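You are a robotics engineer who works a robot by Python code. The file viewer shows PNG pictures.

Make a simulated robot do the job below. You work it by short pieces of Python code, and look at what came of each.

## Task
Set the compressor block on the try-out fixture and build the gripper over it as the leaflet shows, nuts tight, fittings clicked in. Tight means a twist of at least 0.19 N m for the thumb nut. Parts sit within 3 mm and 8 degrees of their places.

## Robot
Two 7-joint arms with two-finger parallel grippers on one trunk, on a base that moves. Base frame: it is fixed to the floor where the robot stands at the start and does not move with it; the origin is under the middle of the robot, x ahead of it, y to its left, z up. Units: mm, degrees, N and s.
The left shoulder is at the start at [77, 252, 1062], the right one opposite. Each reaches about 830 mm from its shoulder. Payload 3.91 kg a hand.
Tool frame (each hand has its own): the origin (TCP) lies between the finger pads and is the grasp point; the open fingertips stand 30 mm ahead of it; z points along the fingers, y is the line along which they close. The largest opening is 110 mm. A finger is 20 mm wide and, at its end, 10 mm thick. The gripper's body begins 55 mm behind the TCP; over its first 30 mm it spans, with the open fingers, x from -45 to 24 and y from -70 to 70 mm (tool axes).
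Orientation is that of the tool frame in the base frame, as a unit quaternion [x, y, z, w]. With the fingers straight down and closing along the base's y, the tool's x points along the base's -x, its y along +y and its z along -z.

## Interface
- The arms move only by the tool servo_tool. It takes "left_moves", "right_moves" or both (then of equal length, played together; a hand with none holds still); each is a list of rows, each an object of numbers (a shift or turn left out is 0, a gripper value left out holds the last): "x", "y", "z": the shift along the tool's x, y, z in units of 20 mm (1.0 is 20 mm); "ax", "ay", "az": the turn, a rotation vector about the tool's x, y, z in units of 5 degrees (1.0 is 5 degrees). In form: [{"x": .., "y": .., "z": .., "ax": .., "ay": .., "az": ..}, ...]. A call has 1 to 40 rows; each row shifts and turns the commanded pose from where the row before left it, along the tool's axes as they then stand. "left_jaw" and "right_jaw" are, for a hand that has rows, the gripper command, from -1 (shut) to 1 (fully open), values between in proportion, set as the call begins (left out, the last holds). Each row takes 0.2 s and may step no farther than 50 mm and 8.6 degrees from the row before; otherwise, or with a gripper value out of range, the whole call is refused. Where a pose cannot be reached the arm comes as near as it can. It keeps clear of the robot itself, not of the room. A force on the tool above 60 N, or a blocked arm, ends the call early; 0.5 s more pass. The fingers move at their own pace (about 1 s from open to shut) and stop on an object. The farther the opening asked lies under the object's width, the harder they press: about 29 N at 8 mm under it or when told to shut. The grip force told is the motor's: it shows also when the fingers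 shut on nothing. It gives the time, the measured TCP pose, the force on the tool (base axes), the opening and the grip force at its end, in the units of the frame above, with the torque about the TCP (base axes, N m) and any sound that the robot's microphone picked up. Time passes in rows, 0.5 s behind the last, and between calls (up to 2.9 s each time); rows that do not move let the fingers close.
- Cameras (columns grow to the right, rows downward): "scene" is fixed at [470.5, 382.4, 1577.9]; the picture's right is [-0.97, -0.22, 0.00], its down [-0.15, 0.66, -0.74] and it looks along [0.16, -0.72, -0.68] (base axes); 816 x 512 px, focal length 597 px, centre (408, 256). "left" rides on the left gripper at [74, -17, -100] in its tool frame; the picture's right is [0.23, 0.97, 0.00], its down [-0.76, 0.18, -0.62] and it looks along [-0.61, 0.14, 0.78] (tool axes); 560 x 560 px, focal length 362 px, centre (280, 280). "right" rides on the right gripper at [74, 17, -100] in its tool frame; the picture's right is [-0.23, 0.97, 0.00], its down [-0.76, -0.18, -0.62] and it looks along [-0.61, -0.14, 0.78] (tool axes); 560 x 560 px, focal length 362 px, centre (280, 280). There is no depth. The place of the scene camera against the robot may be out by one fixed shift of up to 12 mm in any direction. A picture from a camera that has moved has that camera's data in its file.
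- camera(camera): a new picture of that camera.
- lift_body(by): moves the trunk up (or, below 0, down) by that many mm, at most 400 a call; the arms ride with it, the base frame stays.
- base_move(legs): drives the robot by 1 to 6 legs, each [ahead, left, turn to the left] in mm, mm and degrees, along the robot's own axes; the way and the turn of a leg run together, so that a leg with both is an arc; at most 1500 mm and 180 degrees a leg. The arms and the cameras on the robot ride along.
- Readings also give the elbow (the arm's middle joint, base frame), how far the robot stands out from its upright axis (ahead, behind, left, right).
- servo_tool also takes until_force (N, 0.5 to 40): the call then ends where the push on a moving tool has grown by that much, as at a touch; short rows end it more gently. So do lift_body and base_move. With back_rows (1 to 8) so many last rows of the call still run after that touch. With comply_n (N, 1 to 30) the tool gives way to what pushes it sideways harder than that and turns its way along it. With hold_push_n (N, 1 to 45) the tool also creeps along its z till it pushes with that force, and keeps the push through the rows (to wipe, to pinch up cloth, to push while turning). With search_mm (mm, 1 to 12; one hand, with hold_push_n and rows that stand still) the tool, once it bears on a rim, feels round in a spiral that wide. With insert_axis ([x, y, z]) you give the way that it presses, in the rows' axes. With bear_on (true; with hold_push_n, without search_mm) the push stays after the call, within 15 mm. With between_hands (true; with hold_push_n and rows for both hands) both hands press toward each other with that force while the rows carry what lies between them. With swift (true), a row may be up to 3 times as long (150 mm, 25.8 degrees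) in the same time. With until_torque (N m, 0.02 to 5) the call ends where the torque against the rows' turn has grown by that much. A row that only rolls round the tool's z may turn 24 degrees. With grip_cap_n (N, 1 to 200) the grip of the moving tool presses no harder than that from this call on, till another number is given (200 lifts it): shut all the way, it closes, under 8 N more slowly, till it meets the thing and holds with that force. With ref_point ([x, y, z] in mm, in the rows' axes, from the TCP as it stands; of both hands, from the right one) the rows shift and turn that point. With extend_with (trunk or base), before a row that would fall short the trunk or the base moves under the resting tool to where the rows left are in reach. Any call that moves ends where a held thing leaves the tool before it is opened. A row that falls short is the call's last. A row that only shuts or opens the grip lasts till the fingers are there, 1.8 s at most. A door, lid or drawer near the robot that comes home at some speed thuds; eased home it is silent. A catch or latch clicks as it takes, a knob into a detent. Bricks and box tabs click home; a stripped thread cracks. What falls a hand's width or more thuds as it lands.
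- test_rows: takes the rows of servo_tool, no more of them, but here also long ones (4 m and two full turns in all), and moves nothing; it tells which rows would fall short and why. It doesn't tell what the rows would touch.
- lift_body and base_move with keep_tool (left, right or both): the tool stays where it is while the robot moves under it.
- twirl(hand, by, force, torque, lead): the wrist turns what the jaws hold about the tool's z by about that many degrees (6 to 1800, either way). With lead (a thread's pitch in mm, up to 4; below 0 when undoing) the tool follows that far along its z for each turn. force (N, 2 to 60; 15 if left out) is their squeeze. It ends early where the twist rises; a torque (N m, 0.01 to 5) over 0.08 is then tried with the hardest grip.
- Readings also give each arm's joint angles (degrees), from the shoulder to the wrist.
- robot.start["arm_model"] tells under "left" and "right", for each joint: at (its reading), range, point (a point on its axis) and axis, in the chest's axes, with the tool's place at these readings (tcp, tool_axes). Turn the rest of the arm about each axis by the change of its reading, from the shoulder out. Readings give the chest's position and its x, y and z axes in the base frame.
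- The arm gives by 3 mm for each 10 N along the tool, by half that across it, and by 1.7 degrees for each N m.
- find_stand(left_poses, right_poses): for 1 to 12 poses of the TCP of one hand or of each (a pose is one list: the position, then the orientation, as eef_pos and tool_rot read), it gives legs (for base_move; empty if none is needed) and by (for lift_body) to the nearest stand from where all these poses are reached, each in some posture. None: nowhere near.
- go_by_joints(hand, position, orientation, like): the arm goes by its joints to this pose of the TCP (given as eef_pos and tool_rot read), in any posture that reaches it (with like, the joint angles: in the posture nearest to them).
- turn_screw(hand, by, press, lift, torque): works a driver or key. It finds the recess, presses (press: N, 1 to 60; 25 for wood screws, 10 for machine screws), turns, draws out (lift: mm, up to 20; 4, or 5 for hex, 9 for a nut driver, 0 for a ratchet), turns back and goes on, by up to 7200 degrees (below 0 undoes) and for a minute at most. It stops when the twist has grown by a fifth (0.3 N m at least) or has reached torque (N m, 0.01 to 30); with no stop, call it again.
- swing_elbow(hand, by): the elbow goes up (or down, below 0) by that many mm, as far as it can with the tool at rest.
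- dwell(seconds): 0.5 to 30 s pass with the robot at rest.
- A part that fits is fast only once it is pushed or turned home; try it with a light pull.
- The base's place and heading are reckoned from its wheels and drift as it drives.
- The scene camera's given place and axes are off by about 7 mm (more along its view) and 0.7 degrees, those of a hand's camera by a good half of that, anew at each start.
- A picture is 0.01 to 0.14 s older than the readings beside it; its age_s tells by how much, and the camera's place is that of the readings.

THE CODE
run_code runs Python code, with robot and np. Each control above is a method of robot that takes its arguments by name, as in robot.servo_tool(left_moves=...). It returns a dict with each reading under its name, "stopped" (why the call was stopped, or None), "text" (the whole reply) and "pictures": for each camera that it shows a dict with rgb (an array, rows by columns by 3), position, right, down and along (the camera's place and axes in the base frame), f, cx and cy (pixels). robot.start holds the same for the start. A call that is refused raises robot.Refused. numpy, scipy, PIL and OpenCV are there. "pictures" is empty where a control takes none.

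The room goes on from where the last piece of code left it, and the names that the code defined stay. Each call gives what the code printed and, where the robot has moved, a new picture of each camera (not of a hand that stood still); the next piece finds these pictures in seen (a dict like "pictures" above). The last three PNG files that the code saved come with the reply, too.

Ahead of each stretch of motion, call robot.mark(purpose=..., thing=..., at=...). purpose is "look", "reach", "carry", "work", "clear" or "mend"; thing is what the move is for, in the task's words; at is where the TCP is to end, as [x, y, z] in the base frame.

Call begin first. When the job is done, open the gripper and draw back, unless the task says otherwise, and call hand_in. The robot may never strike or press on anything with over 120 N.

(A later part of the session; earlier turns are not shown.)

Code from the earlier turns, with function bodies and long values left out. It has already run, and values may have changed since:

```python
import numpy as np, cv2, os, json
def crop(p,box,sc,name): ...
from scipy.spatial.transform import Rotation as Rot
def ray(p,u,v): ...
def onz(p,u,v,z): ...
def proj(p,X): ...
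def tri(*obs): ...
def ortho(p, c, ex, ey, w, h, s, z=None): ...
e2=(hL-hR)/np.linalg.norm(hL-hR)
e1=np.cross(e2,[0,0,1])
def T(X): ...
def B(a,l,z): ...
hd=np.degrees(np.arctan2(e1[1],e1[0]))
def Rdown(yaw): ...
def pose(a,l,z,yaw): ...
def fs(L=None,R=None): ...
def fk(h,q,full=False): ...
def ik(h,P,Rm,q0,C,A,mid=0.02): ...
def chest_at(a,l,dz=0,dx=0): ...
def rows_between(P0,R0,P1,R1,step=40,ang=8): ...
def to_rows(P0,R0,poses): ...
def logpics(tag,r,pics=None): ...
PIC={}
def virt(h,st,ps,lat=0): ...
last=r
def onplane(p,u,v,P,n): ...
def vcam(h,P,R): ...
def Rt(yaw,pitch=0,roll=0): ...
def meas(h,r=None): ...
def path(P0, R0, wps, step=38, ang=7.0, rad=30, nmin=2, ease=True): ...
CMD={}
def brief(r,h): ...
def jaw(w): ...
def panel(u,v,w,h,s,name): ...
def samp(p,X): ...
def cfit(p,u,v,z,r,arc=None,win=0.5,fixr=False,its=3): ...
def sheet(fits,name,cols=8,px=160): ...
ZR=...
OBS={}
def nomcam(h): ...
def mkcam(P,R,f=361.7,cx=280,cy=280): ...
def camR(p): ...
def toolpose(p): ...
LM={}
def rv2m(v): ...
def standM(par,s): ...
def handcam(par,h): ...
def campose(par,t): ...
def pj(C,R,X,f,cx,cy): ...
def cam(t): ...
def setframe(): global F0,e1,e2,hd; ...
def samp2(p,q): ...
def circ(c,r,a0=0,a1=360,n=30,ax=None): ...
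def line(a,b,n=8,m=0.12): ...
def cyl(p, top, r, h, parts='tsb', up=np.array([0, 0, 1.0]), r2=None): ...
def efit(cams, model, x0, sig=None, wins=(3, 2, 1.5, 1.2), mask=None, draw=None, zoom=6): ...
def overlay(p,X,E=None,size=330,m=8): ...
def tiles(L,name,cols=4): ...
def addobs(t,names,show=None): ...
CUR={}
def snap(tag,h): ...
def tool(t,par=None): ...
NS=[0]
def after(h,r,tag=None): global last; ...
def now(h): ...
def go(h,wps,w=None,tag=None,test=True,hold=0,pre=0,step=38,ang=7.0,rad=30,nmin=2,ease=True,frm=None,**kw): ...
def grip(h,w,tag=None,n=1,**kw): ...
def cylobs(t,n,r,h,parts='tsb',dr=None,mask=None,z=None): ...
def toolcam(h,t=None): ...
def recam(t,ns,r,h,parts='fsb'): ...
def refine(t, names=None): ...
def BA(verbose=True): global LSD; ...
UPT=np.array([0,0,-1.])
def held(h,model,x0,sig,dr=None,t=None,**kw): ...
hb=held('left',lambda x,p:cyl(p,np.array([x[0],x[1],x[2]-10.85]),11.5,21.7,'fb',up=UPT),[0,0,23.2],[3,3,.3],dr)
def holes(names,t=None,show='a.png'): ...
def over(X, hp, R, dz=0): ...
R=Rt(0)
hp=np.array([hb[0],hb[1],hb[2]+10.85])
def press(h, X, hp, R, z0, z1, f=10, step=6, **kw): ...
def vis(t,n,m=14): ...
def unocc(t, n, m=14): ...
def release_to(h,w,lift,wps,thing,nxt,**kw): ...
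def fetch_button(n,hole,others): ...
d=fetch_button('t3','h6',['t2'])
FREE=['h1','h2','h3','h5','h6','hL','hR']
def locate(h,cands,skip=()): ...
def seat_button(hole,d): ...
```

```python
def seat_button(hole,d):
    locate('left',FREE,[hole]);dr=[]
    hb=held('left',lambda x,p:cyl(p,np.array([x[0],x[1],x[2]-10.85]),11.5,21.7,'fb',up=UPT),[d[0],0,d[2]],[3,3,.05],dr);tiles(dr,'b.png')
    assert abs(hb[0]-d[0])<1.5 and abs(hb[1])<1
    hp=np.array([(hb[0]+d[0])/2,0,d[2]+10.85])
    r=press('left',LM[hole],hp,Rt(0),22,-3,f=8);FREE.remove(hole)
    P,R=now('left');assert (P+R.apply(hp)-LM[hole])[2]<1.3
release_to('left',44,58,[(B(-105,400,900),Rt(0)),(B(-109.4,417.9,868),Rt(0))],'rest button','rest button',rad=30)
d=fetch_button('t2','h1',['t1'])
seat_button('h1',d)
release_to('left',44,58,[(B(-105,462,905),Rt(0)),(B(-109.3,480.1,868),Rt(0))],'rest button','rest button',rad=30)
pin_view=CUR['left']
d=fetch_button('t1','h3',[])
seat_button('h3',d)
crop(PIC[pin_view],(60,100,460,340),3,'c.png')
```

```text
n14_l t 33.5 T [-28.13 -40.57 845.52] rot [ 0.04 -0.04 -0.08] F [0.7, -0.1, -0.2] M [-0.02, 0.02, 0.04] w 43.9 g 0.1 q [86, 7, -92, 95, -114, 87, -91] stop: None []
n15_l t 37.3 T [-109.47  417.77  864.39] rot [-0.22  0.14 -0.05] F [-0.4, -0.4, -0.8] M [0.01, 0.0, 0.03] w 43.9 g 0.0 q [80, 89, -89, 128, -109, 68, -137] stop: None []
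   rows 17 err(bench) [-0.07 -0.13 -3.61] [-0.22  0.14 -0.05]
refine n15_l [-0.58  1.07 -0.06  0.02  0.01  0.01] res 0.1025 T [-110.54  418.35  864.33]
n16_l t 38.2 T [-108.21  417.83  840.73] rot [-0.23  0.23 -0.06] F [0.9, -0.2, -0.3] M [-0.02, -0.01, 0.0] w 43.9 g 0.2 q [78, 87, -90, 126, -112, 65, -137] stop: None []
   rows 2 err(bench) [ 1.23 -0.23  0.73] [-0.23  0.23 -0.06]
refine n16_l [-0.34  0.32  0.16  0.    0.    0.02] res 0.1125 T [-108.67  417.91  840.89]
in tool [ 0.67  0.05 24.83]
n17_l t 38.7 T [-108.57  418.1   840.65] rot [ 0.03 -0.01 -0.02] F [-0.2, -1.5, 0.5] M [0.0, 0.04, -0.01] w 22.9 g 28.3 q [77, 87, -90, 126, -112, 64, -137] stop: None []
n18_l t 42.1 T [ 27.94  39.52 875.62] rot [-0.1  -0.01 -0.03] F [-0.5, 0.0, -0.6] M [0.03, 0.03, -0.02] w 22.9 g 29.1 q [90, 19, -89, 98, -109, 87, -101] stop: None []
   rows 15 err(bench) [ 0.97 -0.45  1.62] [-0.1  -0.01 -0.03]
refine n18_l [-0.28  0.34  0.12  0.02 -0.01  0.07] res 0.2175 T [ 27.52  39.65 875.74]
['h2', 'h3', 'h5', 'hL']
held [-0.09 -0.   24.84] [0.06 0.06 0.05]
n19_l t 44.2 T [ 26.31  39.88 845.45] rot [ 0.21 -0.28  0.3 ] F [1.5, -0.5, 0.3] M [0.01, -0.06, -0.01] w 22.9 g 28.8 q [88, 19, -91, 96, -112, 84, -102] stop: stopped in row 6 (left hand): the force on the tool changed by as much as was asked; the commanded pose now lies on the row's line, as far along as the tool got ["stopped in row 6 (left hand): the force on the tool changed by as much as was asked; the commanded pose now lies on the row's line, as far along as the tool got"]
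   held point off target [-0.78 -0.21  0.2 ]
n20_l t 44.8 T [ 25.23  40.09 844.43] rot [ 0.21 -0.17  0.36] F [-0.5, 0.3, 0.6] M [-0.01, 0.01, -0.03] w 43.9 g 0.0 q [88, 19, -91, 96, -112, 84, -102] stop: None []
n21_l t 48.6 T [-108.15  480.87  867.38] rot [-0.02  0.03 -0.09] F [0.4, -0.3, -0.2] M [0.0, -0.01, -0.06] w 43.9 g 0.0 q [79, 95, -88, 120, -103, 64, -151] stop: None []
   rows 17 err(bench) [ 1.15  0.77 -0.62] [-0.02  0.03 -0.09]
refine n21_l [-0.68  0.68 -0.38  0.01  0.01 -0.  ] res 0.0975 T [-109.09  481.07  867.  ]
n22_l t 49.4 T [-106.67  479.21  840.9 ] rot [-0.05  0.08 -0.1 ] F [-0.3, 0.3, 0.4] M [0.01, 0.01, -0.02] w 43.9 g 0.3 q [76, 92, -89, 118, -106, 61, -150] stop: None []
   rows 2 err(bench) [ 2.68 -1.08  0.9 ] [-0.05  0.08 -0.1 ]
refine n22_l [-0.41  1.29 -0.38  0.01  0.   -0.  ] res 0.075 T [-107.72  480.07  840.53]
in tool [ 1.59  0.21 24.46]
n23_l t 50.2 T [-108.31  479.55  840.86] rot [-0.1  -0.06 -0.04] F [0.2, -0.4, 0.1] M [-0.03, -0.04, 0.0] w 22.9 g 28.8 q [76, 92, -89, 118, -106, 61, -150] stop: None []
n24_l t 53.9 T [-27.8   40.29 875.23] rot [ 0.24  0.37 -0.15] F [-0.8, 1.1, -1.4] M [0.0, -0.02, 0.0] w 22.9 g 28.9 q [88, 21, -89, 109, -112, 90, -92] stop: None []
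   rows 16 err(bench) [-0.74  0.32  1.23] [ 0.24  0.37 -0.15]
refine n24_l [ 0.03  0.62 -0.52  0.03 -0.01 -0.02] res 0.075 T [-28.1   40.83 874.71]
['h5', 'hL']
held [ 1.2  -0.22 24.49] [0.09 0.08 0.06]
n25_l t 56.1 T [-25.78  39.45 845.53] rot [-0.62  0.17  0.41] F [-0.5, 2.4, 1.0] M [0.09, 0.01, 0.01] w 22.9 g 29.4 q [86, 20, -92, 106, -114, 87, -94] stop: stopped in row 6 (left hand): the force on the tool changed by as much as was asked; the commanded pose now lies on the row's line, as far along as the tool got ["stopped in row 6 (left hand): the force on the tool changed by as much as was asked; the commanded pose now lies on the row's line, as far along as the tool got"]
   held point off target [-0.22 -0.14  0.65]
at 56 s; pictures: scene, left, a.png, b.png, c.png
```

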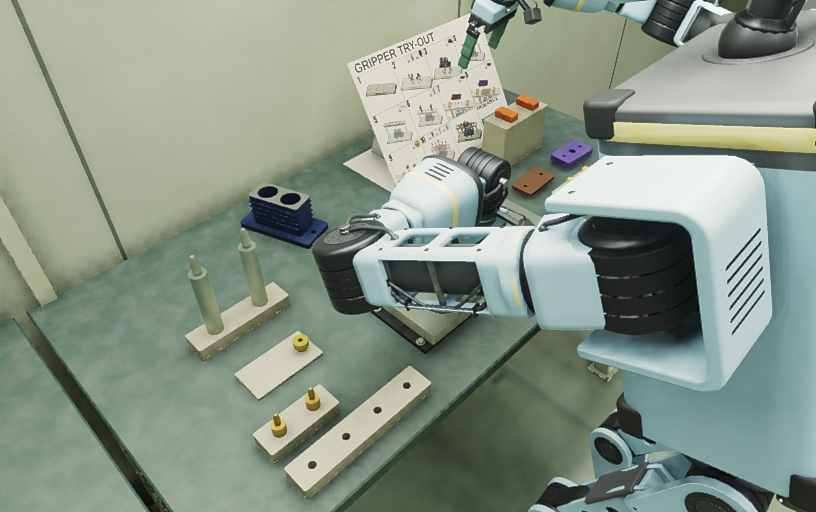

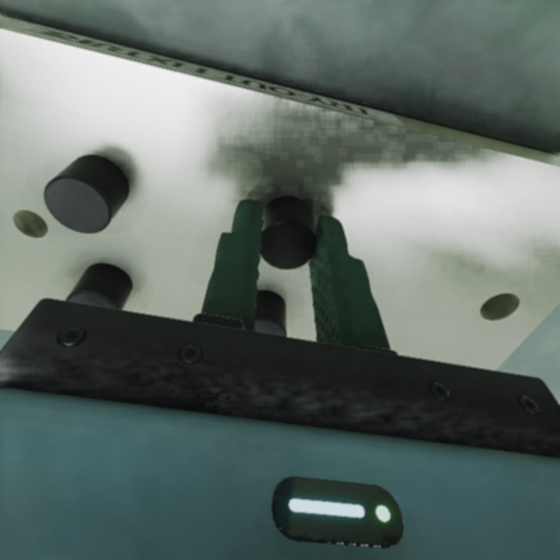

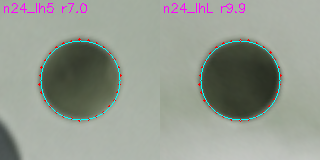

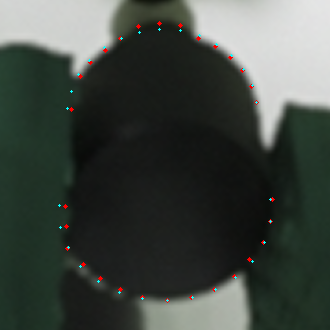

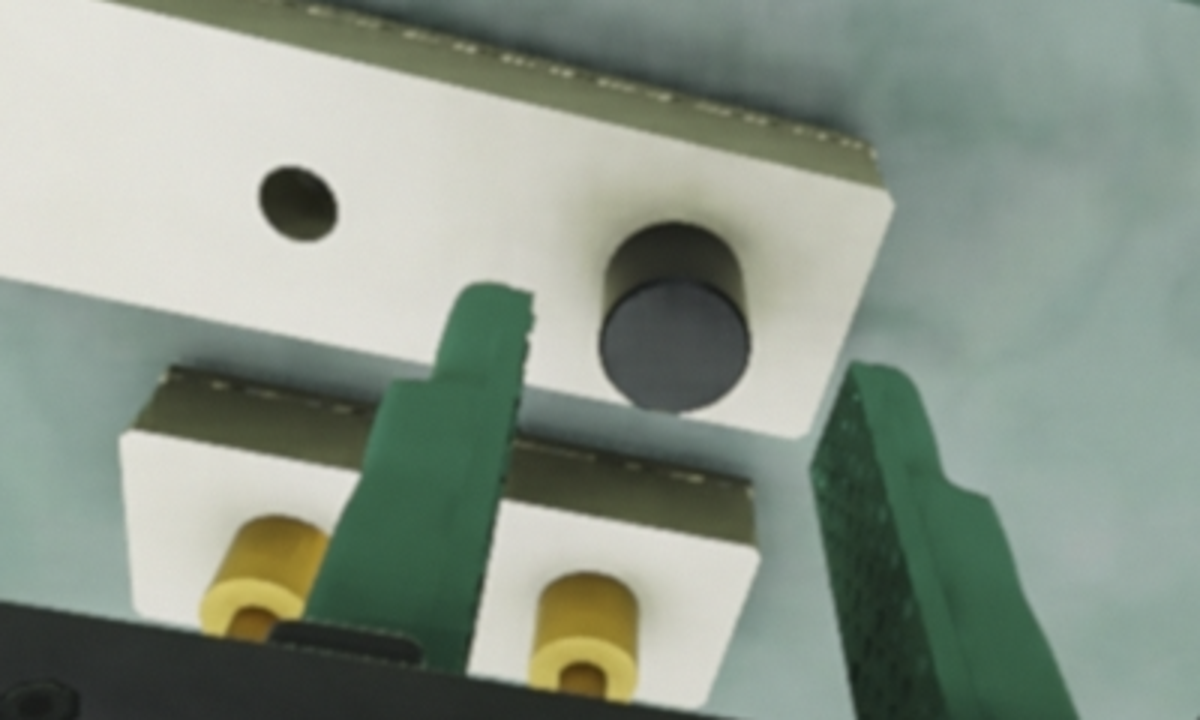

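```python
def pinmodel(p,a,l,zb,r=11,h=22,rp=4.5,hp_=22,rt=2.3,parts='tsb',tip=True):
    top=B(a,l,zb+h);m=cyl(p,top,r,h,parts)
    if tip: m+=[circ(B(a,l,zb+h+hp_),rt,n=12)]+cyl(p,B(a,l,zb+h+hp_*0.55),rp,hp_*0.55,'s')
    return m
dr=[];cs=[cam('s0_s'),cam('a1_l'),cam('n5_l')]
x,sd=efit(cs,lambda x,i,p:pinmodel(p,*x,parts='nsb'),[-35.5,480,805,11,22,4.5,22,2.3],draw=dr);print(x,sd);px1=x
x,sd=efit([cs[0],cs[2]],lambda x,i,p:pinmodel(p,*x,*px1[3:],parts='nsb'),[-35.5,418,805],draw=dr);print(x,sd);px2=x
tiles(dr,'a.png',3)
```

```text
[-34.06 480.19 805.49  10.73  18.96   4.69  21.88   1.4 ] [0.06 0.06 0.15 0.05 0.16 0.05 0.16 0.09]
[-33.4  417.7  807.27] [0.07 0.06 0.12]
at 56 s; pictures: a.png
```

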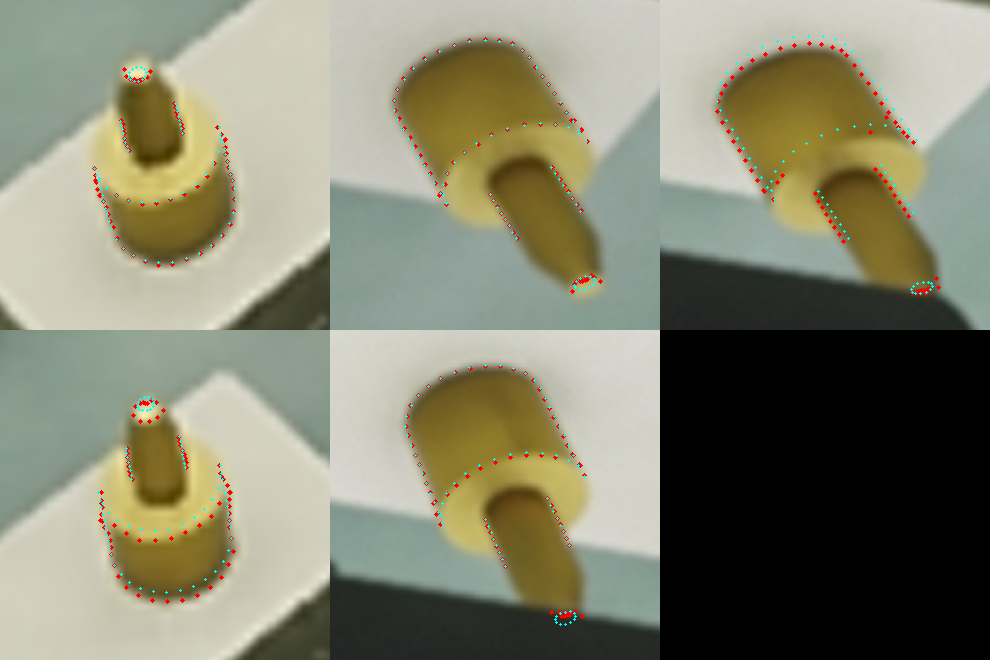

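```python
PZ=805.4
release_to('left',44,58,[(B(-36,395,915),Rt(0)),(B(-34.2,418,884),Rt(0))],'rest button','locating pin',rad=30)
def fitpin(l0,dr,a0=-34.2,t=None):
    c=cam(t or CUR['left'])
    x,sd=efit([c],lambda x,i,p:pinmodel(p,x[0],x[1],PZ,10.75,19,4.7,22,2.3,parts='nsb',tip=False)+cyl(p,B(x[0],x[1],PZ+19+12),4.7,12,'sb'),[a0,l0],draw=dr,wins=(5,3,2,1.5));print('pin',x,sd);return x
dr=[];x=fitpin(418,dr);x1=fitpin(480.2,dr);tiles(dr,'a.png')
```

```text
n26_l t 56.6 T [-25.34  37.05 844.9 ] rot [-0.24 -0.18  0.5 ] F [-0.2, 0.6, 0.2] M [-0.01, 0.0, -0.02] w 43.8 g 0.0 q [86, 20, -92, 106, -115, 87, -94] stop: None []
n27_l t 59.8 T [-36.54 418.87 884.69] rot [-0.14  0.13  0.13] F [-0.3, 0.3, -1.1] M [0.02, -0.02, 0.0] w 43.8 g 0.2 q [84, 80, -84, 116, -103, 75, -142] stop: None []
   rows 14 err(bench) [-2.34  0.87  0.69] [-0.14  0.13  0.13]
pin [-34.4  418.25] [0.04 0.03]
pin [-34.17 480.29] [0.04 0.04]
at 60 s; pictures: scene, left, a.png
```

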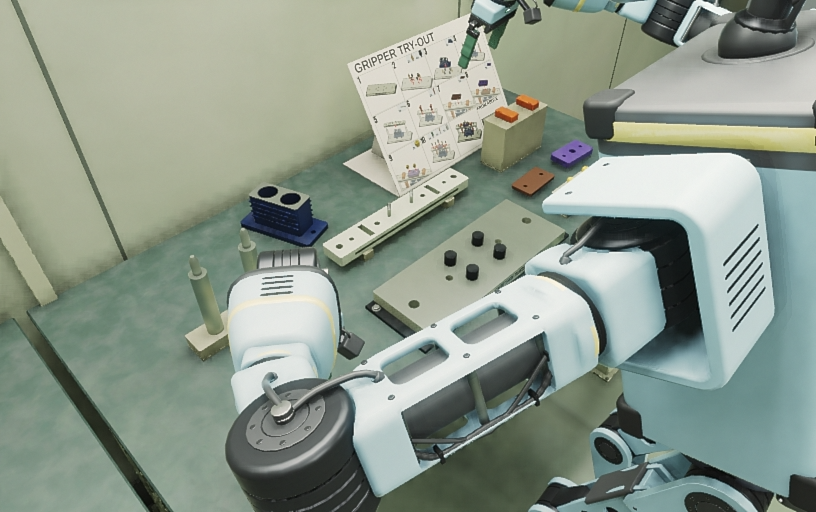

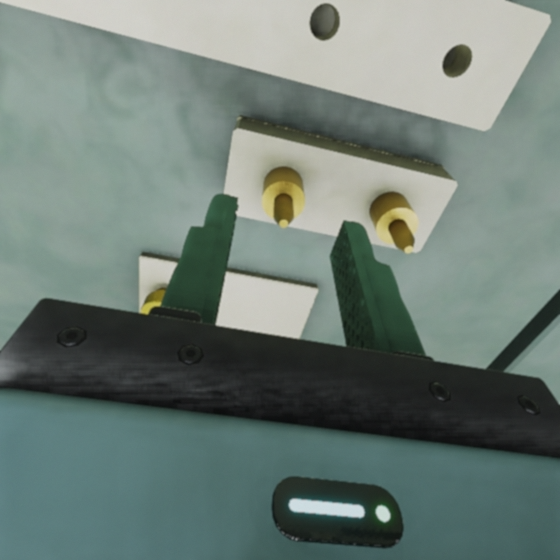

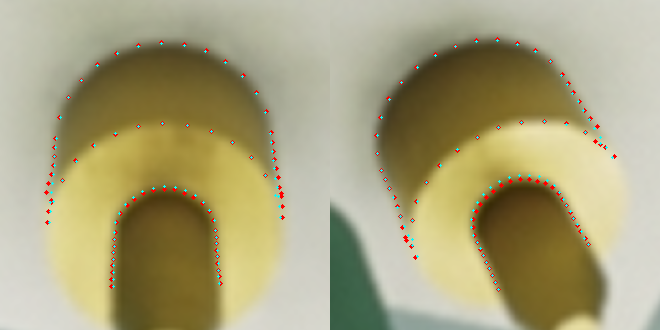

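```python
def fetch_pin(x,hole):
    go('left',[(B(x[0],x[1],862),Rt(0)),(B(x[0],x[1],839),Rt(0))],step=16,rad=6,hold=1)
    dr=[];x=fitpin(x[1],dr,x[0]);tiles(dr,'c.png');P,R=now('left');d=R.inv().apply(B(x[0],x[1],PZ)-P);print('in tool',d)
    assert abs(d[0])<3 and abs(d[1])<2.5 and 31<d[2]<38
    r=grip('left',0);assert 19<r['left_width']<23
    k=T(LM[hole]);P=now('left')[0];robot.mark(purpose="carry",thing="locating pin",at=list(B(k[0],k[1],844)))
    go('left',[(P+[0,0,75],Rt(0)),(B(k[0],k[1]+8,915),Rt(0)),(B(k[0],k[1],874),Rt(0))],rad=25,hold=2)
    return d
def pin_tool(x,p): 
    b=np.array(x[:3]);return cyl(p,b+UPT*19,10.75,19,'nb',up=UPT)+cyl(p,b+UPT*31,4.7,12,'sb',up=UPT)
d=fetch_pin(x,'h5')
for k,n in (('h1','u1'),('h3','u3'),('h4','u4'),('h6','u6')): LM[n]=LM[k]+[0,0,10.85];ZR[n]=(820.5,11.5)
locate('left',FREE,['h5']);dr=[]
hb=held('left',pin_tool,[d[0],0,d[2]],[3,3,.05],dr);tiles(dr,'b.png')
```

```text
n28_l t 60.8 T [-33.76 418.49 836.56] rot [ 0.25 -0.22 -0.54] F [0.3, 0.6, 0.0] M [0.03, 0.0, -0.02] w 43.8 g 0.0 q [83, 77, -90, 112, -106, 68, -141] stop: None []
   rows 4 err(bench) [ 0.63  0.25 -2.44] [ 0.25 -0.22 -0.54]
pin [-34.36 418.29] [0.05 0.03]
in tool [ 0.72 -0.06 31.16]
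n29_l t 61.5 T [-33.99 418.58 836.61] rot [ 0.25 -0.23 -0.54] F [-0.4, -0.7, -0.2] M [0.0, 0.02, -0.03] w 20.8 g 28.9 q [83, 77, -90, 112, -106, 68, -141] stop: None []
n30_l t 65.6 T [ -1.72 -73.87 876.69] rot [-0.21  0.14 -0.02] F [-0.3, -0.3, -0.8] M [0.01, 0.06, -0.02] w 20.8 g 29.2 q [90, 1, -90, 87, -110, 89, -94] stop: None []
   rows 20 err(bench) [-1.71 -1.85  2.69] [-0.21  0.14 -0.02]
refine n30_l [-0.85 -0.   -0.05 -0.    0.02 -0.  ] res 0.0425 T [ -2.43 -74.34 876.64]
['h2', 'hR']
held [ 0.1  -0.28 31.15] [0.09 0.06 0.05]
at 66 s; pictures: scene, left, c.png, a.png, b.png
```

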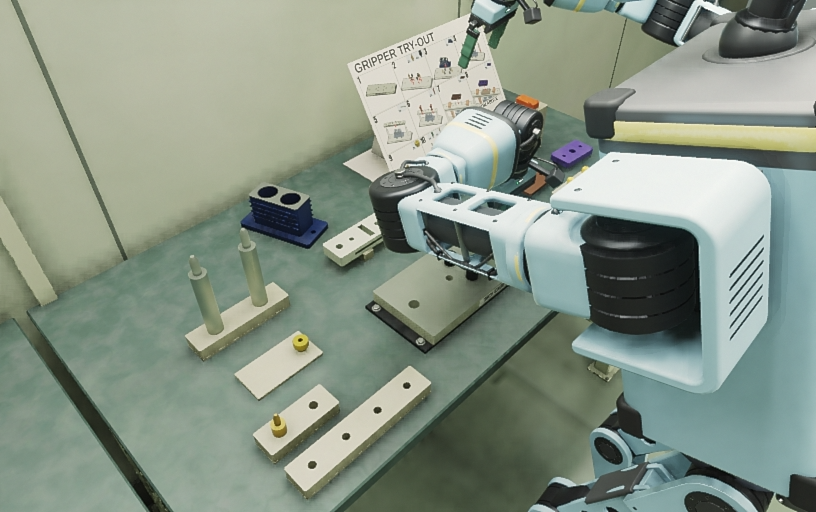

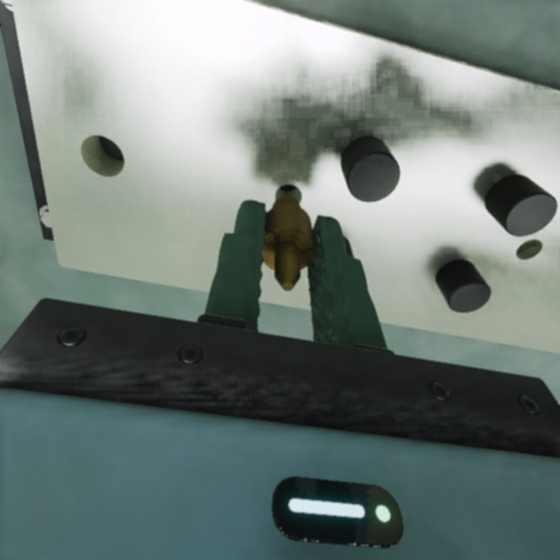

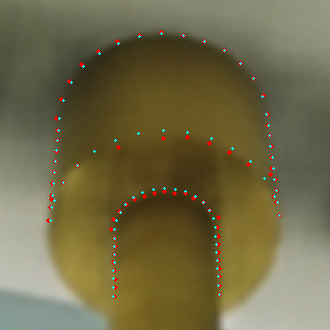

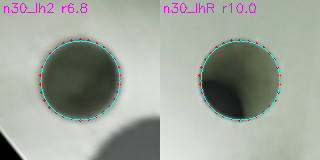

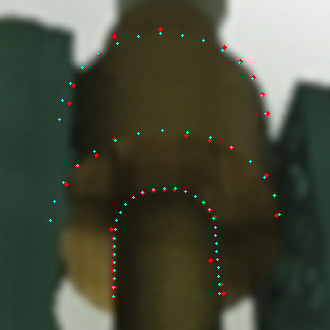

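```python
RC={}   # running estimate of the commanded orientation
def start(h):
    P,R=now(h)
    if h not in RC: RC[h]=[R,1]
    return P,RC[h][0]
def track(h,Rend,ok=True):
    Rm=now(h)[1]
    if not ok: RC[h]=[Rm,1];return
    n=min(RC[h][1]+1,6);RC[h]=[Rend*Rot.from_rotvec((Rend.inv()*Rm).as_rotvec()/n),n]
def go(h,wps,w=None,tag=None,test=True,hold=1,pre=0,step=38,ang=7.0,rad=30,nmin=2,ease=True,frm=None,**kw):
    P0,R0=frm or start(h)
    poses=path(P0,R0,wps,step,ang,rad,nmin,ease);rows=[dict(x=0)]*pre+to_rows(P0,R0,poses)+[dict(x=0)]*hold
    if test:
        t=robot.test_rows(**{h+'_moves':rows[:40]})['text']
        if 'every row is in reach' not in t: raise RuntimeError(t)
    a={h+'_moves':rows}
    if w is not None:a[h+'_jaw']=jaw(w)
    r=robot.servo_tool(**a,**kw);CMD[h]=poses[-1]
    after(h,r,tag);P,R=now(h);print('   rows',len(rows),'err(bench)',T(P)-T(poses[-1][0]),(poses[-1][1].inv()*R).as_rotvec(degrees=True))
    track(h,poses[-1][1],r['stopped'] is None)
    return r
def press(h,X,hp,R,z0,z1,f=10,step=6,**kw):
    P0,R0=start(h);poses=[(over(X,hp,R,z0),R)];n=int(np.ceil((z0-z1)/step))
    poses+=[(over(X,hp,R,z0+(z1-z0)*(i+1)/n),R) for i in range(n)]
    rows=to_rows(P0,R0,poses)
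    r=robot.servo_tool(**{h+'_moves':rows},until_force=f,**kw);after(h,r);RC[h][0]=R
    P,Rn=now(h);print('   held point off target',T(P+Rn.apply(hp))-T(X));return r
def after(h,r,tag=None):
    global last
    last=r;NS[0]+=1;snap(tag or 'n%d'%NS[0],h)
    P,R=tool(CUR[h]);e=(Rdown(0).inv()*R).as_rotvec(degrees=True)
    snd=[l for l in r['text'].split('\n') if not l.startswith(('t:','left_','right_','trunk tr','robot x','stands','chest','left joints','right joints'))]
    Fm=np.array(r.get(h+'_mean force',r[h+'_contact_force']));M=np.array(r[h+'_ft_torque']);bb=lambda v:np.array([v@e1,v@e2,v[2]])
    print(CUR[h],'t',r['t'],'T',T(P),'rot',e,'F',bb(Fm),'M',bb(M),'w',r[h+'_width'],'g',r[h+'_grip_force'],'q',np.round(r[h+'_joint angles']).astype(int).tolist(),snd)
def seat_pin(hole,d,hb):
    hp=np.array([(hb[0]+d[0])/2,0,d[2]])
    r=press('left',LM[hole],hp,Rt(0),25,-4,f=8);FREE.remove(hole)
    P,R=now('left');assert (P+R.apply(hp)-LM[hole])[2]<1.3
seat_pin('h5',d,hb)
release_to('left',38,66,[(B(-36,455,915),Rt(0)),(B(-34.2,480.2,884),Rt(0))],'locating pin','locating pin',rad=25)
dr=[];x=fitpin(480.2,dr);tiles(dr,'a.png')
```

```text
n31_l t 68.0 T [  1.2  -72.14 841.15] rot [0.31 0.16 0.19] F [-1.79 -2.01 -0.1 ] M [-0.05  0.06 -0.01] w 20.8 g 28.9 q [87, 1, -92, 84, -112, 85, -96] ["stopped in row 6 (left hand): the force on the tool changed by as much as was asked; the commanded pose now lies on the row's line, as far along as the tool got"]
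   held point off target [ 0.72 -0.29  0.43]
n32_l t 68.6 T [  1.06 -71.47 841.1 ] rot [0.38 0.14 0.11] F [-0.78 -0.6   0.47] M [ 0.01 -0.01  0.01] w 37.8 g 0.1 q [87, 1, -92, 84, -112, 85, -96] []
n33_l t 72.9 T [-32.6  480.99 881.62] rot [0.37 0.12 0.21] F [-0.32 -1.16 -1.  ] M [ 0.01 -0.02  0.  ] w 37.8 g 0.0 q [83, 84, -84, 108, -99, 72, -155] []
   rows 20 err(bench) [ 1.6   0.79 -2.38] [0.37 0.12 0.21]
pin [-33.83 479.18] [0.05 0.03]
at 73 s; pictures: scene, left, a.png
```

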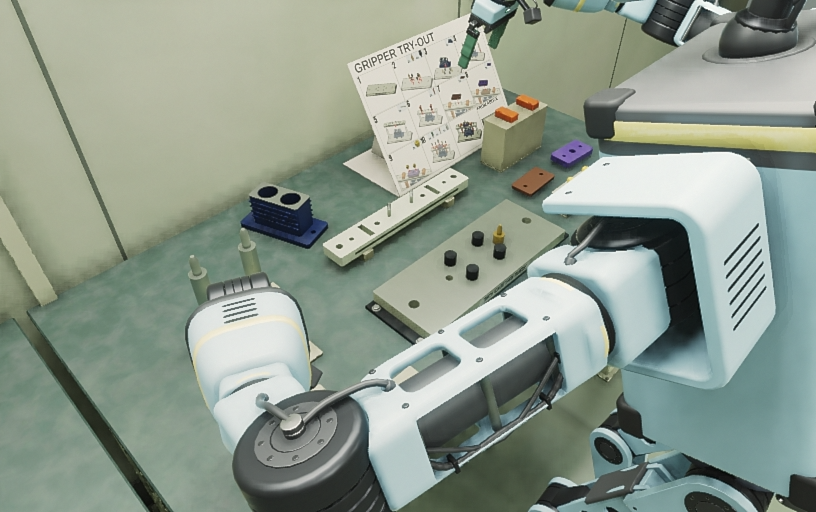

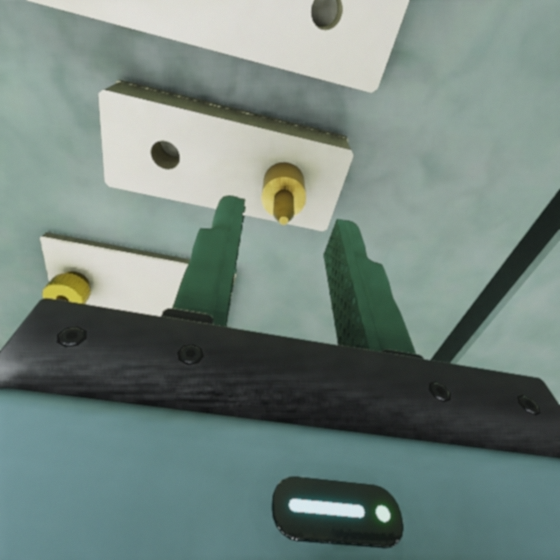

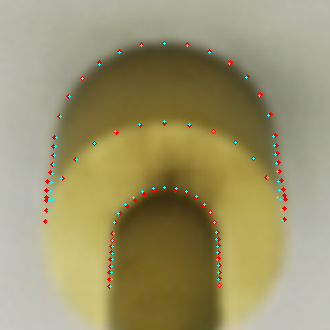

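```python
def fetch_pin(x,hole):
    go('left',[(B(x[0],x[1],862),Rt(0)),(B(x[0],x[1],840),Rt(0))],step=16,rad=6,hold=1)
    dr=[];x=fitpin(x[1],dr,x[0]);tiles(dr,'c.png');P,R=now('left');d=R.inv().apply(B(x[0],x[1],PZ)-P);print('in tool',d)
    assert abs(d[0])<3 and abs(d[1])<2.5 and 30.5<d[2]<38
    r=grip('left',0);assert 19<r['left_width']<23
    k=T(LM[hole]);P=now('left')[0];robot.mark(purpose="carry",thing="locating pin",at=list(B(k[0],k[1],844)))
    go('left',[(P+[0,0,70],Rt(0)),(B(k[0],k[1]+12,908),Rt(0)),(B(k[0],k[1],874),Rt(0))],rad=25,hold=2)
    return d
d=fetch_pin(x,'h2')
locate('left',FREE,['h2']);dr=[]
hb=held('left',pin_tool,[d[0],0,d[2]],[3,3,.05],dr);tiles(dr,'b.png')
assert abs(hb[0]-d[0])<1.5
seat_pin('h2',d,hb)
```

```text
n34_l t 74.0 T [-32.7  479.44 839.96] rot [-0.04 -0.24  0.17] F [ 0.2   0.61 -0.5 ] M [ 0.    0.   -0.01] w 37.8 g 0.0 q [79, 81, -86, 106, -102, 66, -154] []
   rows 4 err(bench) [ 1.13  0.26 -0.04] [-0.04 -0.24  0.17]
pin [-34.18 479.36] [0.06 0.04]
in tool [ 1.62 -0.11 34.56]
n35_l t 74.8 T [-32.75 479.71 839.72] rot [-0.05 -0.25  0.17] F [0.33 0.34 0.2 ] M [ 0.   -0.02  0.  ] w 21.0 g 29.4 q [79, 81, -86, 106, -102, 66, -154] []
n36_l t 78.6 T [ -1.3   71.92 873.49] rot [0.22 0.12 0.16] F [ 0.17  0.25 -1.14] M [0.   0.01 0.  ] w 21.0 g 28.8 q [89, 26, -89, 107, -110, 88, -99] []
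   rows 18 err(bench) [-1.3  -0.07 -0.51] [0.22 0.12 0.16]
refine n36_l [-0.11  0.29  0.    0.01  0.    0.01] res 0.03 T [ -1.55  72.1  873.49]
['hL']
held [ 0.83 -0.18 34.55] [0.13 0.05 0.05]
n37_l t 80.9 T [  1.18  71.55 844.89] rot [ 0.05 -0.07  0.15] F [-0.44  0.31  0.8 ] M [ 0.01 -0.04 -0.02] w 21.0 g 29.0 q [86, 25, -91, 104, -113, 85, -100] ["stopped in row 6 (left hand): the force on the tool changed by as much as was asked; the commanded pose now lies on the row's line, as far along as the tool got"]
   held point off target [-0.   -0.47  0.76]
at 81 s; pictures: scene, left, c.png, a.png, b.png
```

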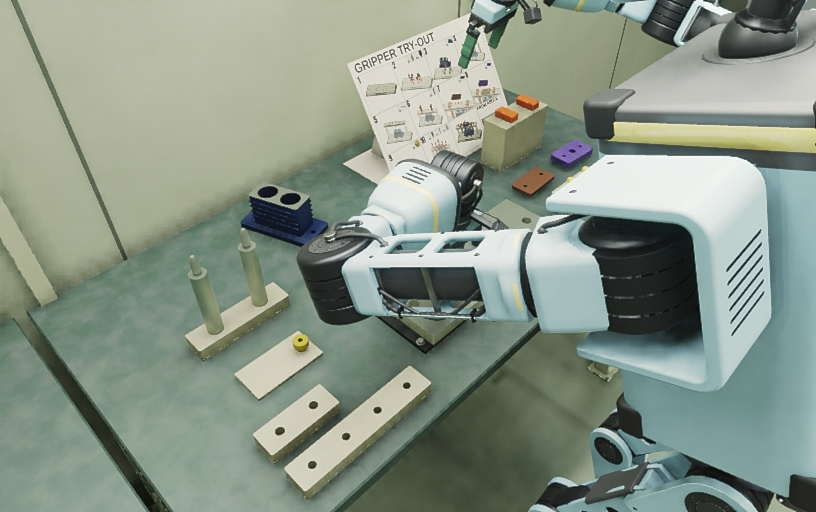

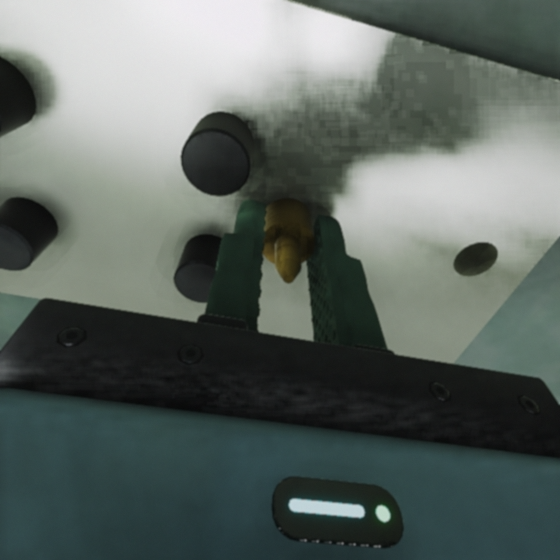

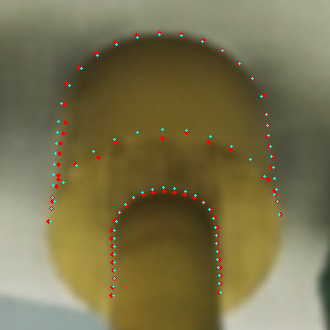

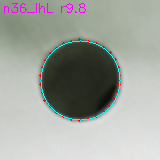

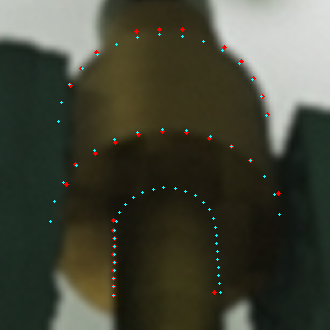

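```python
RB=T(list(last['robot x, y, heading'][:2])+[0]);print('robot',RB,last['robot x, y, heading'][2]-hd)
cS=cam('s0_s')
def scam(rgb):
    q=dict(cam('s0_s'));q['rgb']=rgb;q.pop('fl',None);return q
for u,v in [(592,447),(608,445),(620,400),(625,375),(530,500),(583,100)]:
    print((u,v),[T(onplane(cS,u,v,B(0,l,0),e2)).round(0) for l in(120,60,0,-60)])
for n in('k1','k2','kh'):print(n,T(LM[n]),LSD[n])
kc=(LM['k1']+LM['k2'])/2;ky=np.degrees(np.arctan2(*(T(LM['k1'])-T(LM['kh']))[1::-1]));print(T(kc),ky)
Rk=Rot.from_euler('z',hd+ky,degrees=True);kx,kl=Rk.apply([1,0,0]),Rk.apply([0,1,0])
o=[ortho(cS,kc*[1,1,0]+[0,0,z],-kl,-kx,140,240,4).copy() for z in (kc[2],LM['kh'][2])]
for im in o:
    for k in range(-100,101,20): cv2.line(im,(0,480+4*k),(12,480+4*k),(255,0,0),1);cv2.line(im,(280+4*k,470),(280+4*k,490),(255,0,0),1)
tiles(o,'a.png')
def virt(h,fwd,ps,lat=0):
    P,R=now(h);poses=[(B(a-fwd,l-lat,z),Rt(*y) if isinstance(y,tuple) else Rt(y)) for a,l,z,y in ps]
    r=robot.test_rows(**{h+'_moves':to_rows(P,R,poses)})
    print(h,fwd,lat,ps,'\n   ',r['text'].replace('\n',' | ')[:300])
for fwd in (110,130,150):
    virt('left',fwd,[(130,72,940,0),(370,177,930,20),(370,177,865,20),(370,177,990,20),(0,0,990,90),(0,0,910,90)])
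```

```text
robot [-411.69    3.38    0.  ] 0.02336986337076752
(592, 447) [array([-355.,  120.,  709.]), array([-340.,   60.,  616.]), array([-324.,    0.,  524.]), array([-309.,  -60.,  432.])]
(608, 445) [array([-376.,  120.,  740.]), array([-363.,   60.,  651.]), array([-350.,    0.,  562.]), array([-337.,  -60.,  473.])]
(620, 400) [array([-367.,  120.,  851.]), array([-353.,   60.,  774.]), array([-339.,   -0.,  697.]), array([-325.,  -60.,  620.])]
(625, 375) [array([-361.,  120.,  904.]), array([-346.,   60.,  833.]), array([-331.,   -0.,  761.]), array([-317.,  -60.,  690.])]
(530, 500) [array([-282.,  120.,  420.]), array([-259.,   60.,  297.]), array([-236.,   -0.,  174.]), array([-213.,  -60.,   51.])]
(583, 100) [array([-212.,  120., 1263.]), array([-181.,   60., 1229.]), array([-151.,   -0., 1196.]), array([-120.,  -60., 1162.])]
k1 [394.35 185.32 860.85] [1.4  1.52 1.44]
k2 [343.38 167.21 860.85] [1.28 1.1  1.44]
kh [300.82 152.12 790.87] [1.18 1.11 1.57]
[368.86 176.26 860.85] 19.545135982329743
left 110 0 [(130, 72, 940, 0), (370, 177, 930, 20), (370, 177, 865, 20), (370, 177, 990, 20), (0, 0, 990, 90), (0, 0, 910, 90)] 
    left hand would fall short: row 3 (row 3: the arm is stretched; short by 11.0 mm and 0.0 degrees; another posture of the arm reaches the last pose; with extend_with the robot looks for a place from which the rows are in reach)
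left 130 0 [(130, 72, 940, 0), (370, 177, 930, 20), (370, 177, 865, 20), (370, 177, 990, 20), (0, 0, 990, 90), (0, 0, 910, 90)] 
    every row is in reach
left 150 0 [(130, 72, 940, 0), (370, 177, 930, 20), (370, 177, 865, 20), (370, 177, 990, 20), (0, 0, 990, 90), (0, 0, 910, 90)] 
    every row is in reach
at 81 s; pictures: scene, a.png
```

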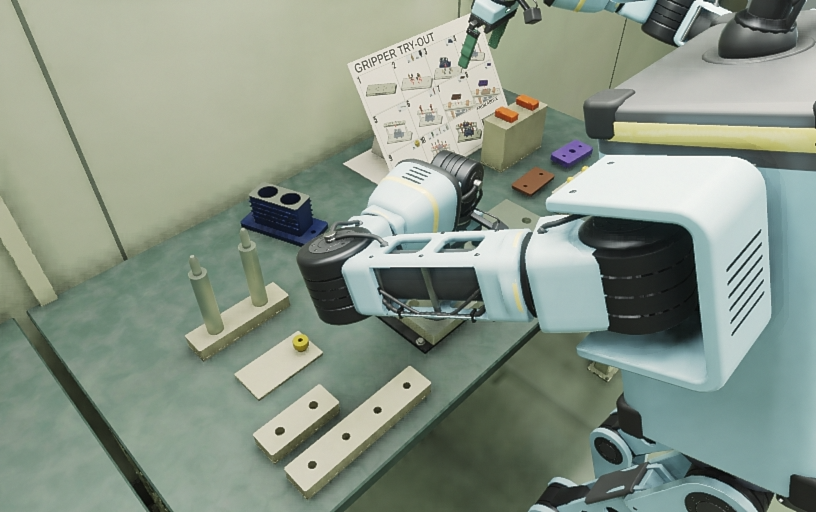

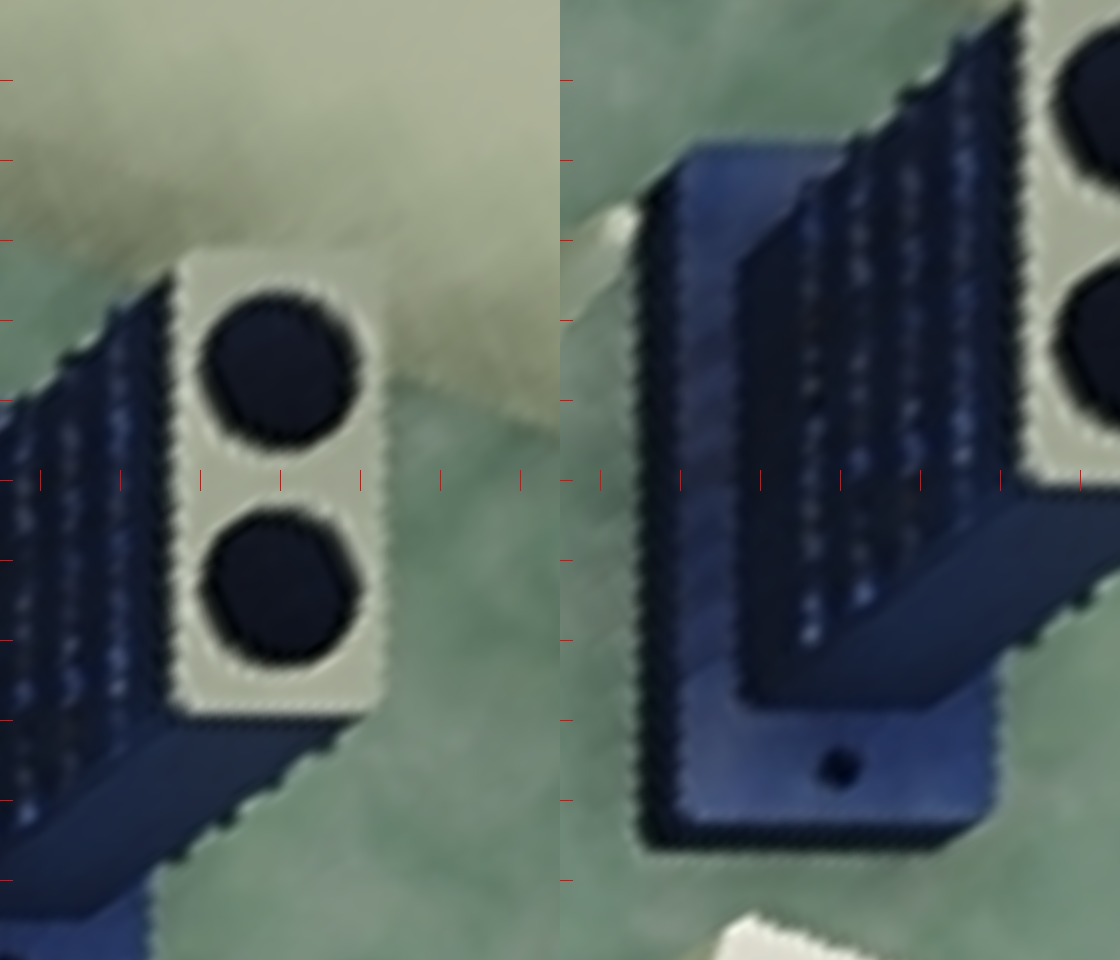

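```python
def go2(L,Rr,wl=None,wr=None,hold=1,**kw):
    pl={};
    for h,wps in(('left',L),('right',Rr)): pl[h]=path(*start(h),wps,**kw)
    n=max(len(v) for v in pl.values());a={}
    for h,wps in(('left',L),('right',Rr)):
        k=dict(kw);k['nmin']=n;pl[h]=path(*start(h),wps,**k);a[h+'_moves']=to_rows(*start(h),pl[h])+[dict(x=0)]*hold
    t=robot.test_rows(**a)['text']
    if 'every row is in reach' not in t: raise RuntimeError(t)
    if wl is not None:a['left_jaw']=jaw(wl)
    if wr is not None:a['right_jaw']=jaw(wr)
    r=robot.servo_tool(**a)
    for h in('left','right'):
        after(h,r);print('   err',T(now(h)[0])-T(pl[h][-1][0]));track(h,pl[h][-1][1],r['stopped'] is None)
    return r
def clear(h,w,lift,thing,**kw):
    P,R=start(h);robot.mark(purpose="clear",thing=thing,at=list(P+[0,0,lift]))
    grip(h,w);return go(h,[(now(h)[0]+[0,0,lift],R)],hold=0,**kw)
clear('left',38,55,'locating pin')
robot.mark(purpose="reach",thing="compressor block",at=list(B(369,176,862)))
go2([(B(234,176,935),Rt(19.5))],[(B(70,-375,1070),Rt(0))],wl=92)
```

```text
n38_l t 81.5 T [  1.14  71.52 844.79] rot [ 0.05 -0.07  0.16] F [-0.06  0.05  0.22] M [-0.01 -0.02  0.  ] w 37.7 g 0.1 q [86, 25, -91, 104, -113, 85, -100] []
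n39_l t 82.3 T [  0.29  70.56 898.76] rot [ 0.05 -0.19  0.21] F [-0.55  0.12 -0.8 ] M [-0.01 -0.03  0.03] w 37.7 g 0.0 q [91, 26, -87, 109, -108, 90, -98] []
   rows 2 err(bench) [-0.85 -0.95 -1.03] [ 0.05 -0.19  0.21]
n40_l t 84.6 T [233.77 176.76 934.99] rot [ -0.06   0.28 -19.59] F [0.31 0.44 0.7 ] M [0.   0.04 0.02] w 91.6 g 0.0 q [100, 15, -82, 48, -101, 88, -128] []
   err [-0.23  0.76 -0.01]
n41_r t 84.6 T [  70.85 -375.63 1068.3 ] rot [-0.04 -0.24  0.26] F [-0.22 -0.03 -0.3 ] M [-0.   -0.01 -0.03] w 110.1 g 0.1 q [97, 62, -63, 100, -93, 106, -143] []
   err [ 0.85 -0.63 -1.7 ]
at 85 s; pictures: scene, right, left
```

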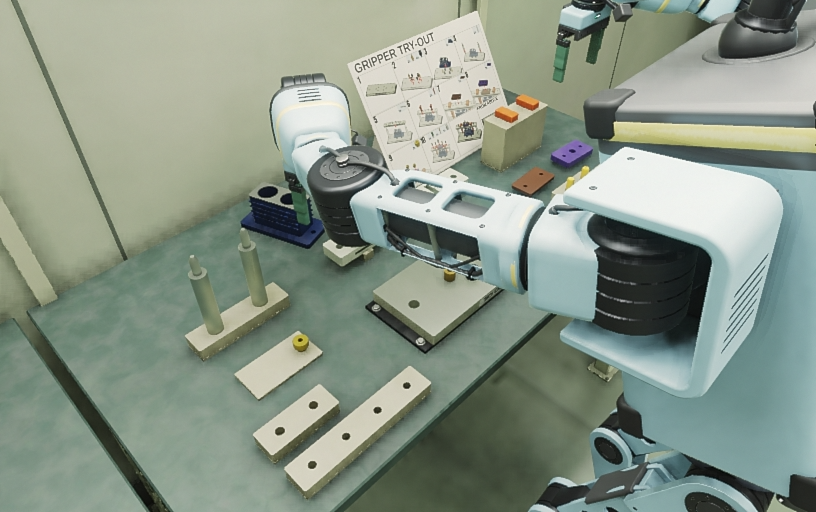

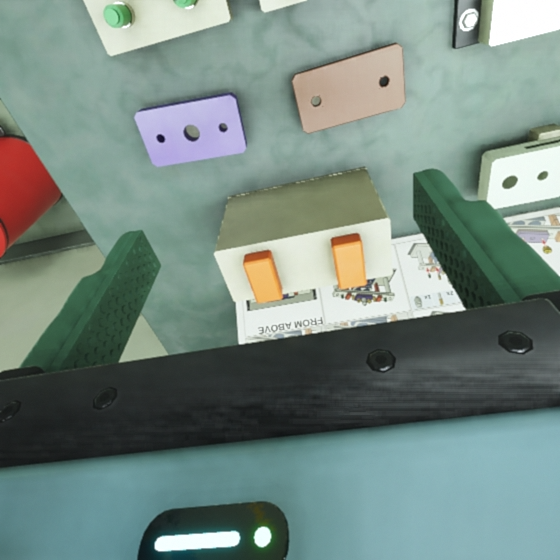

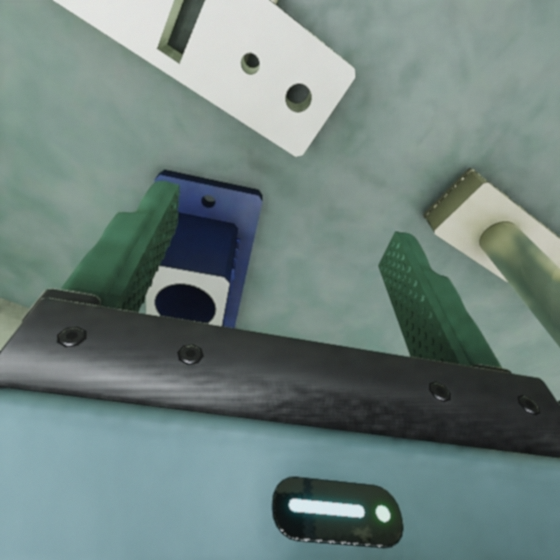

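```python
import time
ZR.update(bL3=(821,7),bR3=(821,7),bL2=(821,4.5),bR2=(821,4.5),bL1=(821,5.5),bR1=(821,5.5),k1=(861,20),k2=(861,20),kh=(791,5.2),mC=(801,7.5),mL=(801,3.7),mR=(801,3.7),gL=(795,4),gR=(795,4))
fits=[];addobs('n40_l',['bL3','bL2','k2','kh'],fits);addobs('n41_r',['bR3','bR2','mL','mC','mR','gL','gR'],fits);sheet(fits,'a.png',cols=6)
for k in [k for k in OBS if k[0] in('n3_l','n4_l','n10_l','n16_l','n22_l','n21_l','n36_l')]: OBS.pop(k)
t0=time.time();BA();setframe();print(time.time()-t0)
for n in('k1','k2','kh','hL','hR','bL3','bR3','mL','mC','mR','gL','gR'):print(n,T(LM[n]),LSD[n])
r=robot.base_move(legs=[[135,0,0]]);STAND=2;print(r['text'])
for h in('left','right'): after(h,r);RC.pop(h,None)
```

```text
cost 29.9 n 186
scene [15.15 -6.54 -1.98 -0.42 -0.09 -1.42] sd [1.45 1.01 2.27 0.1  0.09 0.05]
camleft [ 3.68 -4.13 -8.2   0.07  0.27 -0.09] sd [0.46 0.27 0.65 0.07 0.12 0.06]
camright [-0.69  2.83 -2.67  0.46  0.02 -0.09] sd [0.37 0.27 0.69 0.07 0.09 0.08]
tip3 [ 0.39 -0.26  1.14] sd [0.09 0.72 0.2 ]
st0 [-7.65 -6.94 -0.85] sd [0.69 0.67 0.1 ]
{'a1_l': 0.04, 'n12_l': 0.04, 'n15_l': 0.02, 'n18_l': 0.04, 'n24_l': 0.04, 'n2_l': 0.03, 'n30_l': 0.02, 'n40_l': 0.04, 'n41_r': 0.04, 'n6_l': 0.05, 'n9_l': 0.02, 's0_r': 0.05, 's0_s': 0.06, 's1_r': 0.04, 's2_l': 0.08, 's2_r': 0.07, 'left': 0.34, 'right': 0.35}
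bad []
7.058196544647217
k1 [392.74 185.68 862.27] [0.97 1.13 1.02]
k2 [341.87 167.52 862.27] [0.86 0.59 1.02]
kh [299.68 152.26 792.16] [0.73 0.56 1.12]
hL [  0.   164.96 809.77] [0.42 0.3  0.66]
hR [   0.   -164.96  809.77] [0.41 0.37 0.66]
bL3 [200.09 164.8  821.6 ] [0.5  0.39 0.75]
bR3 [ 200.07 -165.21  821.6 ] [0.59 0.49 0.75]
mL [  88.09 -435.74  802.05] [0.56 0.59 0.96]
mC [  85.93 -467.6   802.04] [0.57 0.64 0.96]
mR [  83.87 -499.58  802.05] [0.59 0.68 0.96]
gL [  84.58 -279.18  795.97] [0.52 0.48 0.82]
gR [  86.75 -342.99  795.97] [0.53 0.51 0.82]
t: 86.5
left_eef_pos: [931.2, -525.1, 937.1]
left_tool_rot: [0.119, 0.993, 0.001, -0.002]
left_contact_force: [0.5, 0.3, 0.0]
left_ft_torque: [-0.02, 0.03, 0.0]
left_width: 91.6
left_grip_force: 0.1
left_joint angles: [99.5, 15.4, -81.5, 48.0, -101.1, 87.8, -128.4]
left_elbow: [775.8, -258.9, 1144.8]
right_eef_pos: [492.1, -896.3, 1069.8]
right_tool_rot: [0.288, 0.958, 0.0, 0.003]
right_contact_force: [-0.1, 0.1, -0.6]
right_ft_torque: [-0.01, -0.02, 0.0]
right_width: 110.1
right_grip_force: 0.1
right_joint angles: [97.4, 61.5, -63.2, 100.3, -93.2, 106.4, -142.8]
right_elbow: [196.9, -887.2, 1174.1]
trunk travel left (down, up): [-455.0, 59.0]
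robot x, y, heading: [296.7, -315.8, -33.1]
stands out: [695.0, 280.0, 384.0, 607.0]
chest position: [319.5, -331.5, 1205.3]
chest axes: [[0.7874, -0.516, -0.3373], [0.5481, 0.8364, 0.0], [0.2821, -0.1849, 0.9414]]
n42_l t 86.5 T [367.48 174.63 936.3 ] rot [ -0.12   0.21 -19.49] F [0.25 0.52 0.  ] M [-0.03  0.01  0.  ] w 91.6 g 0.1 q [100, 15, -82, 48, -101, 88, -128] []
n43_r t 86.5 T [ 202.35 -376.65 1069.96] rot [-0.06 -0.27  0.27] F [-0.14  0.03 -0.6 ] M [ 0.   -0.02  0.  ] w 110.1 g 0.1 q [97, 62, -63, 100, -93, 106, -143] []
at 86 s; pictures: scene, right, left, a.png
```

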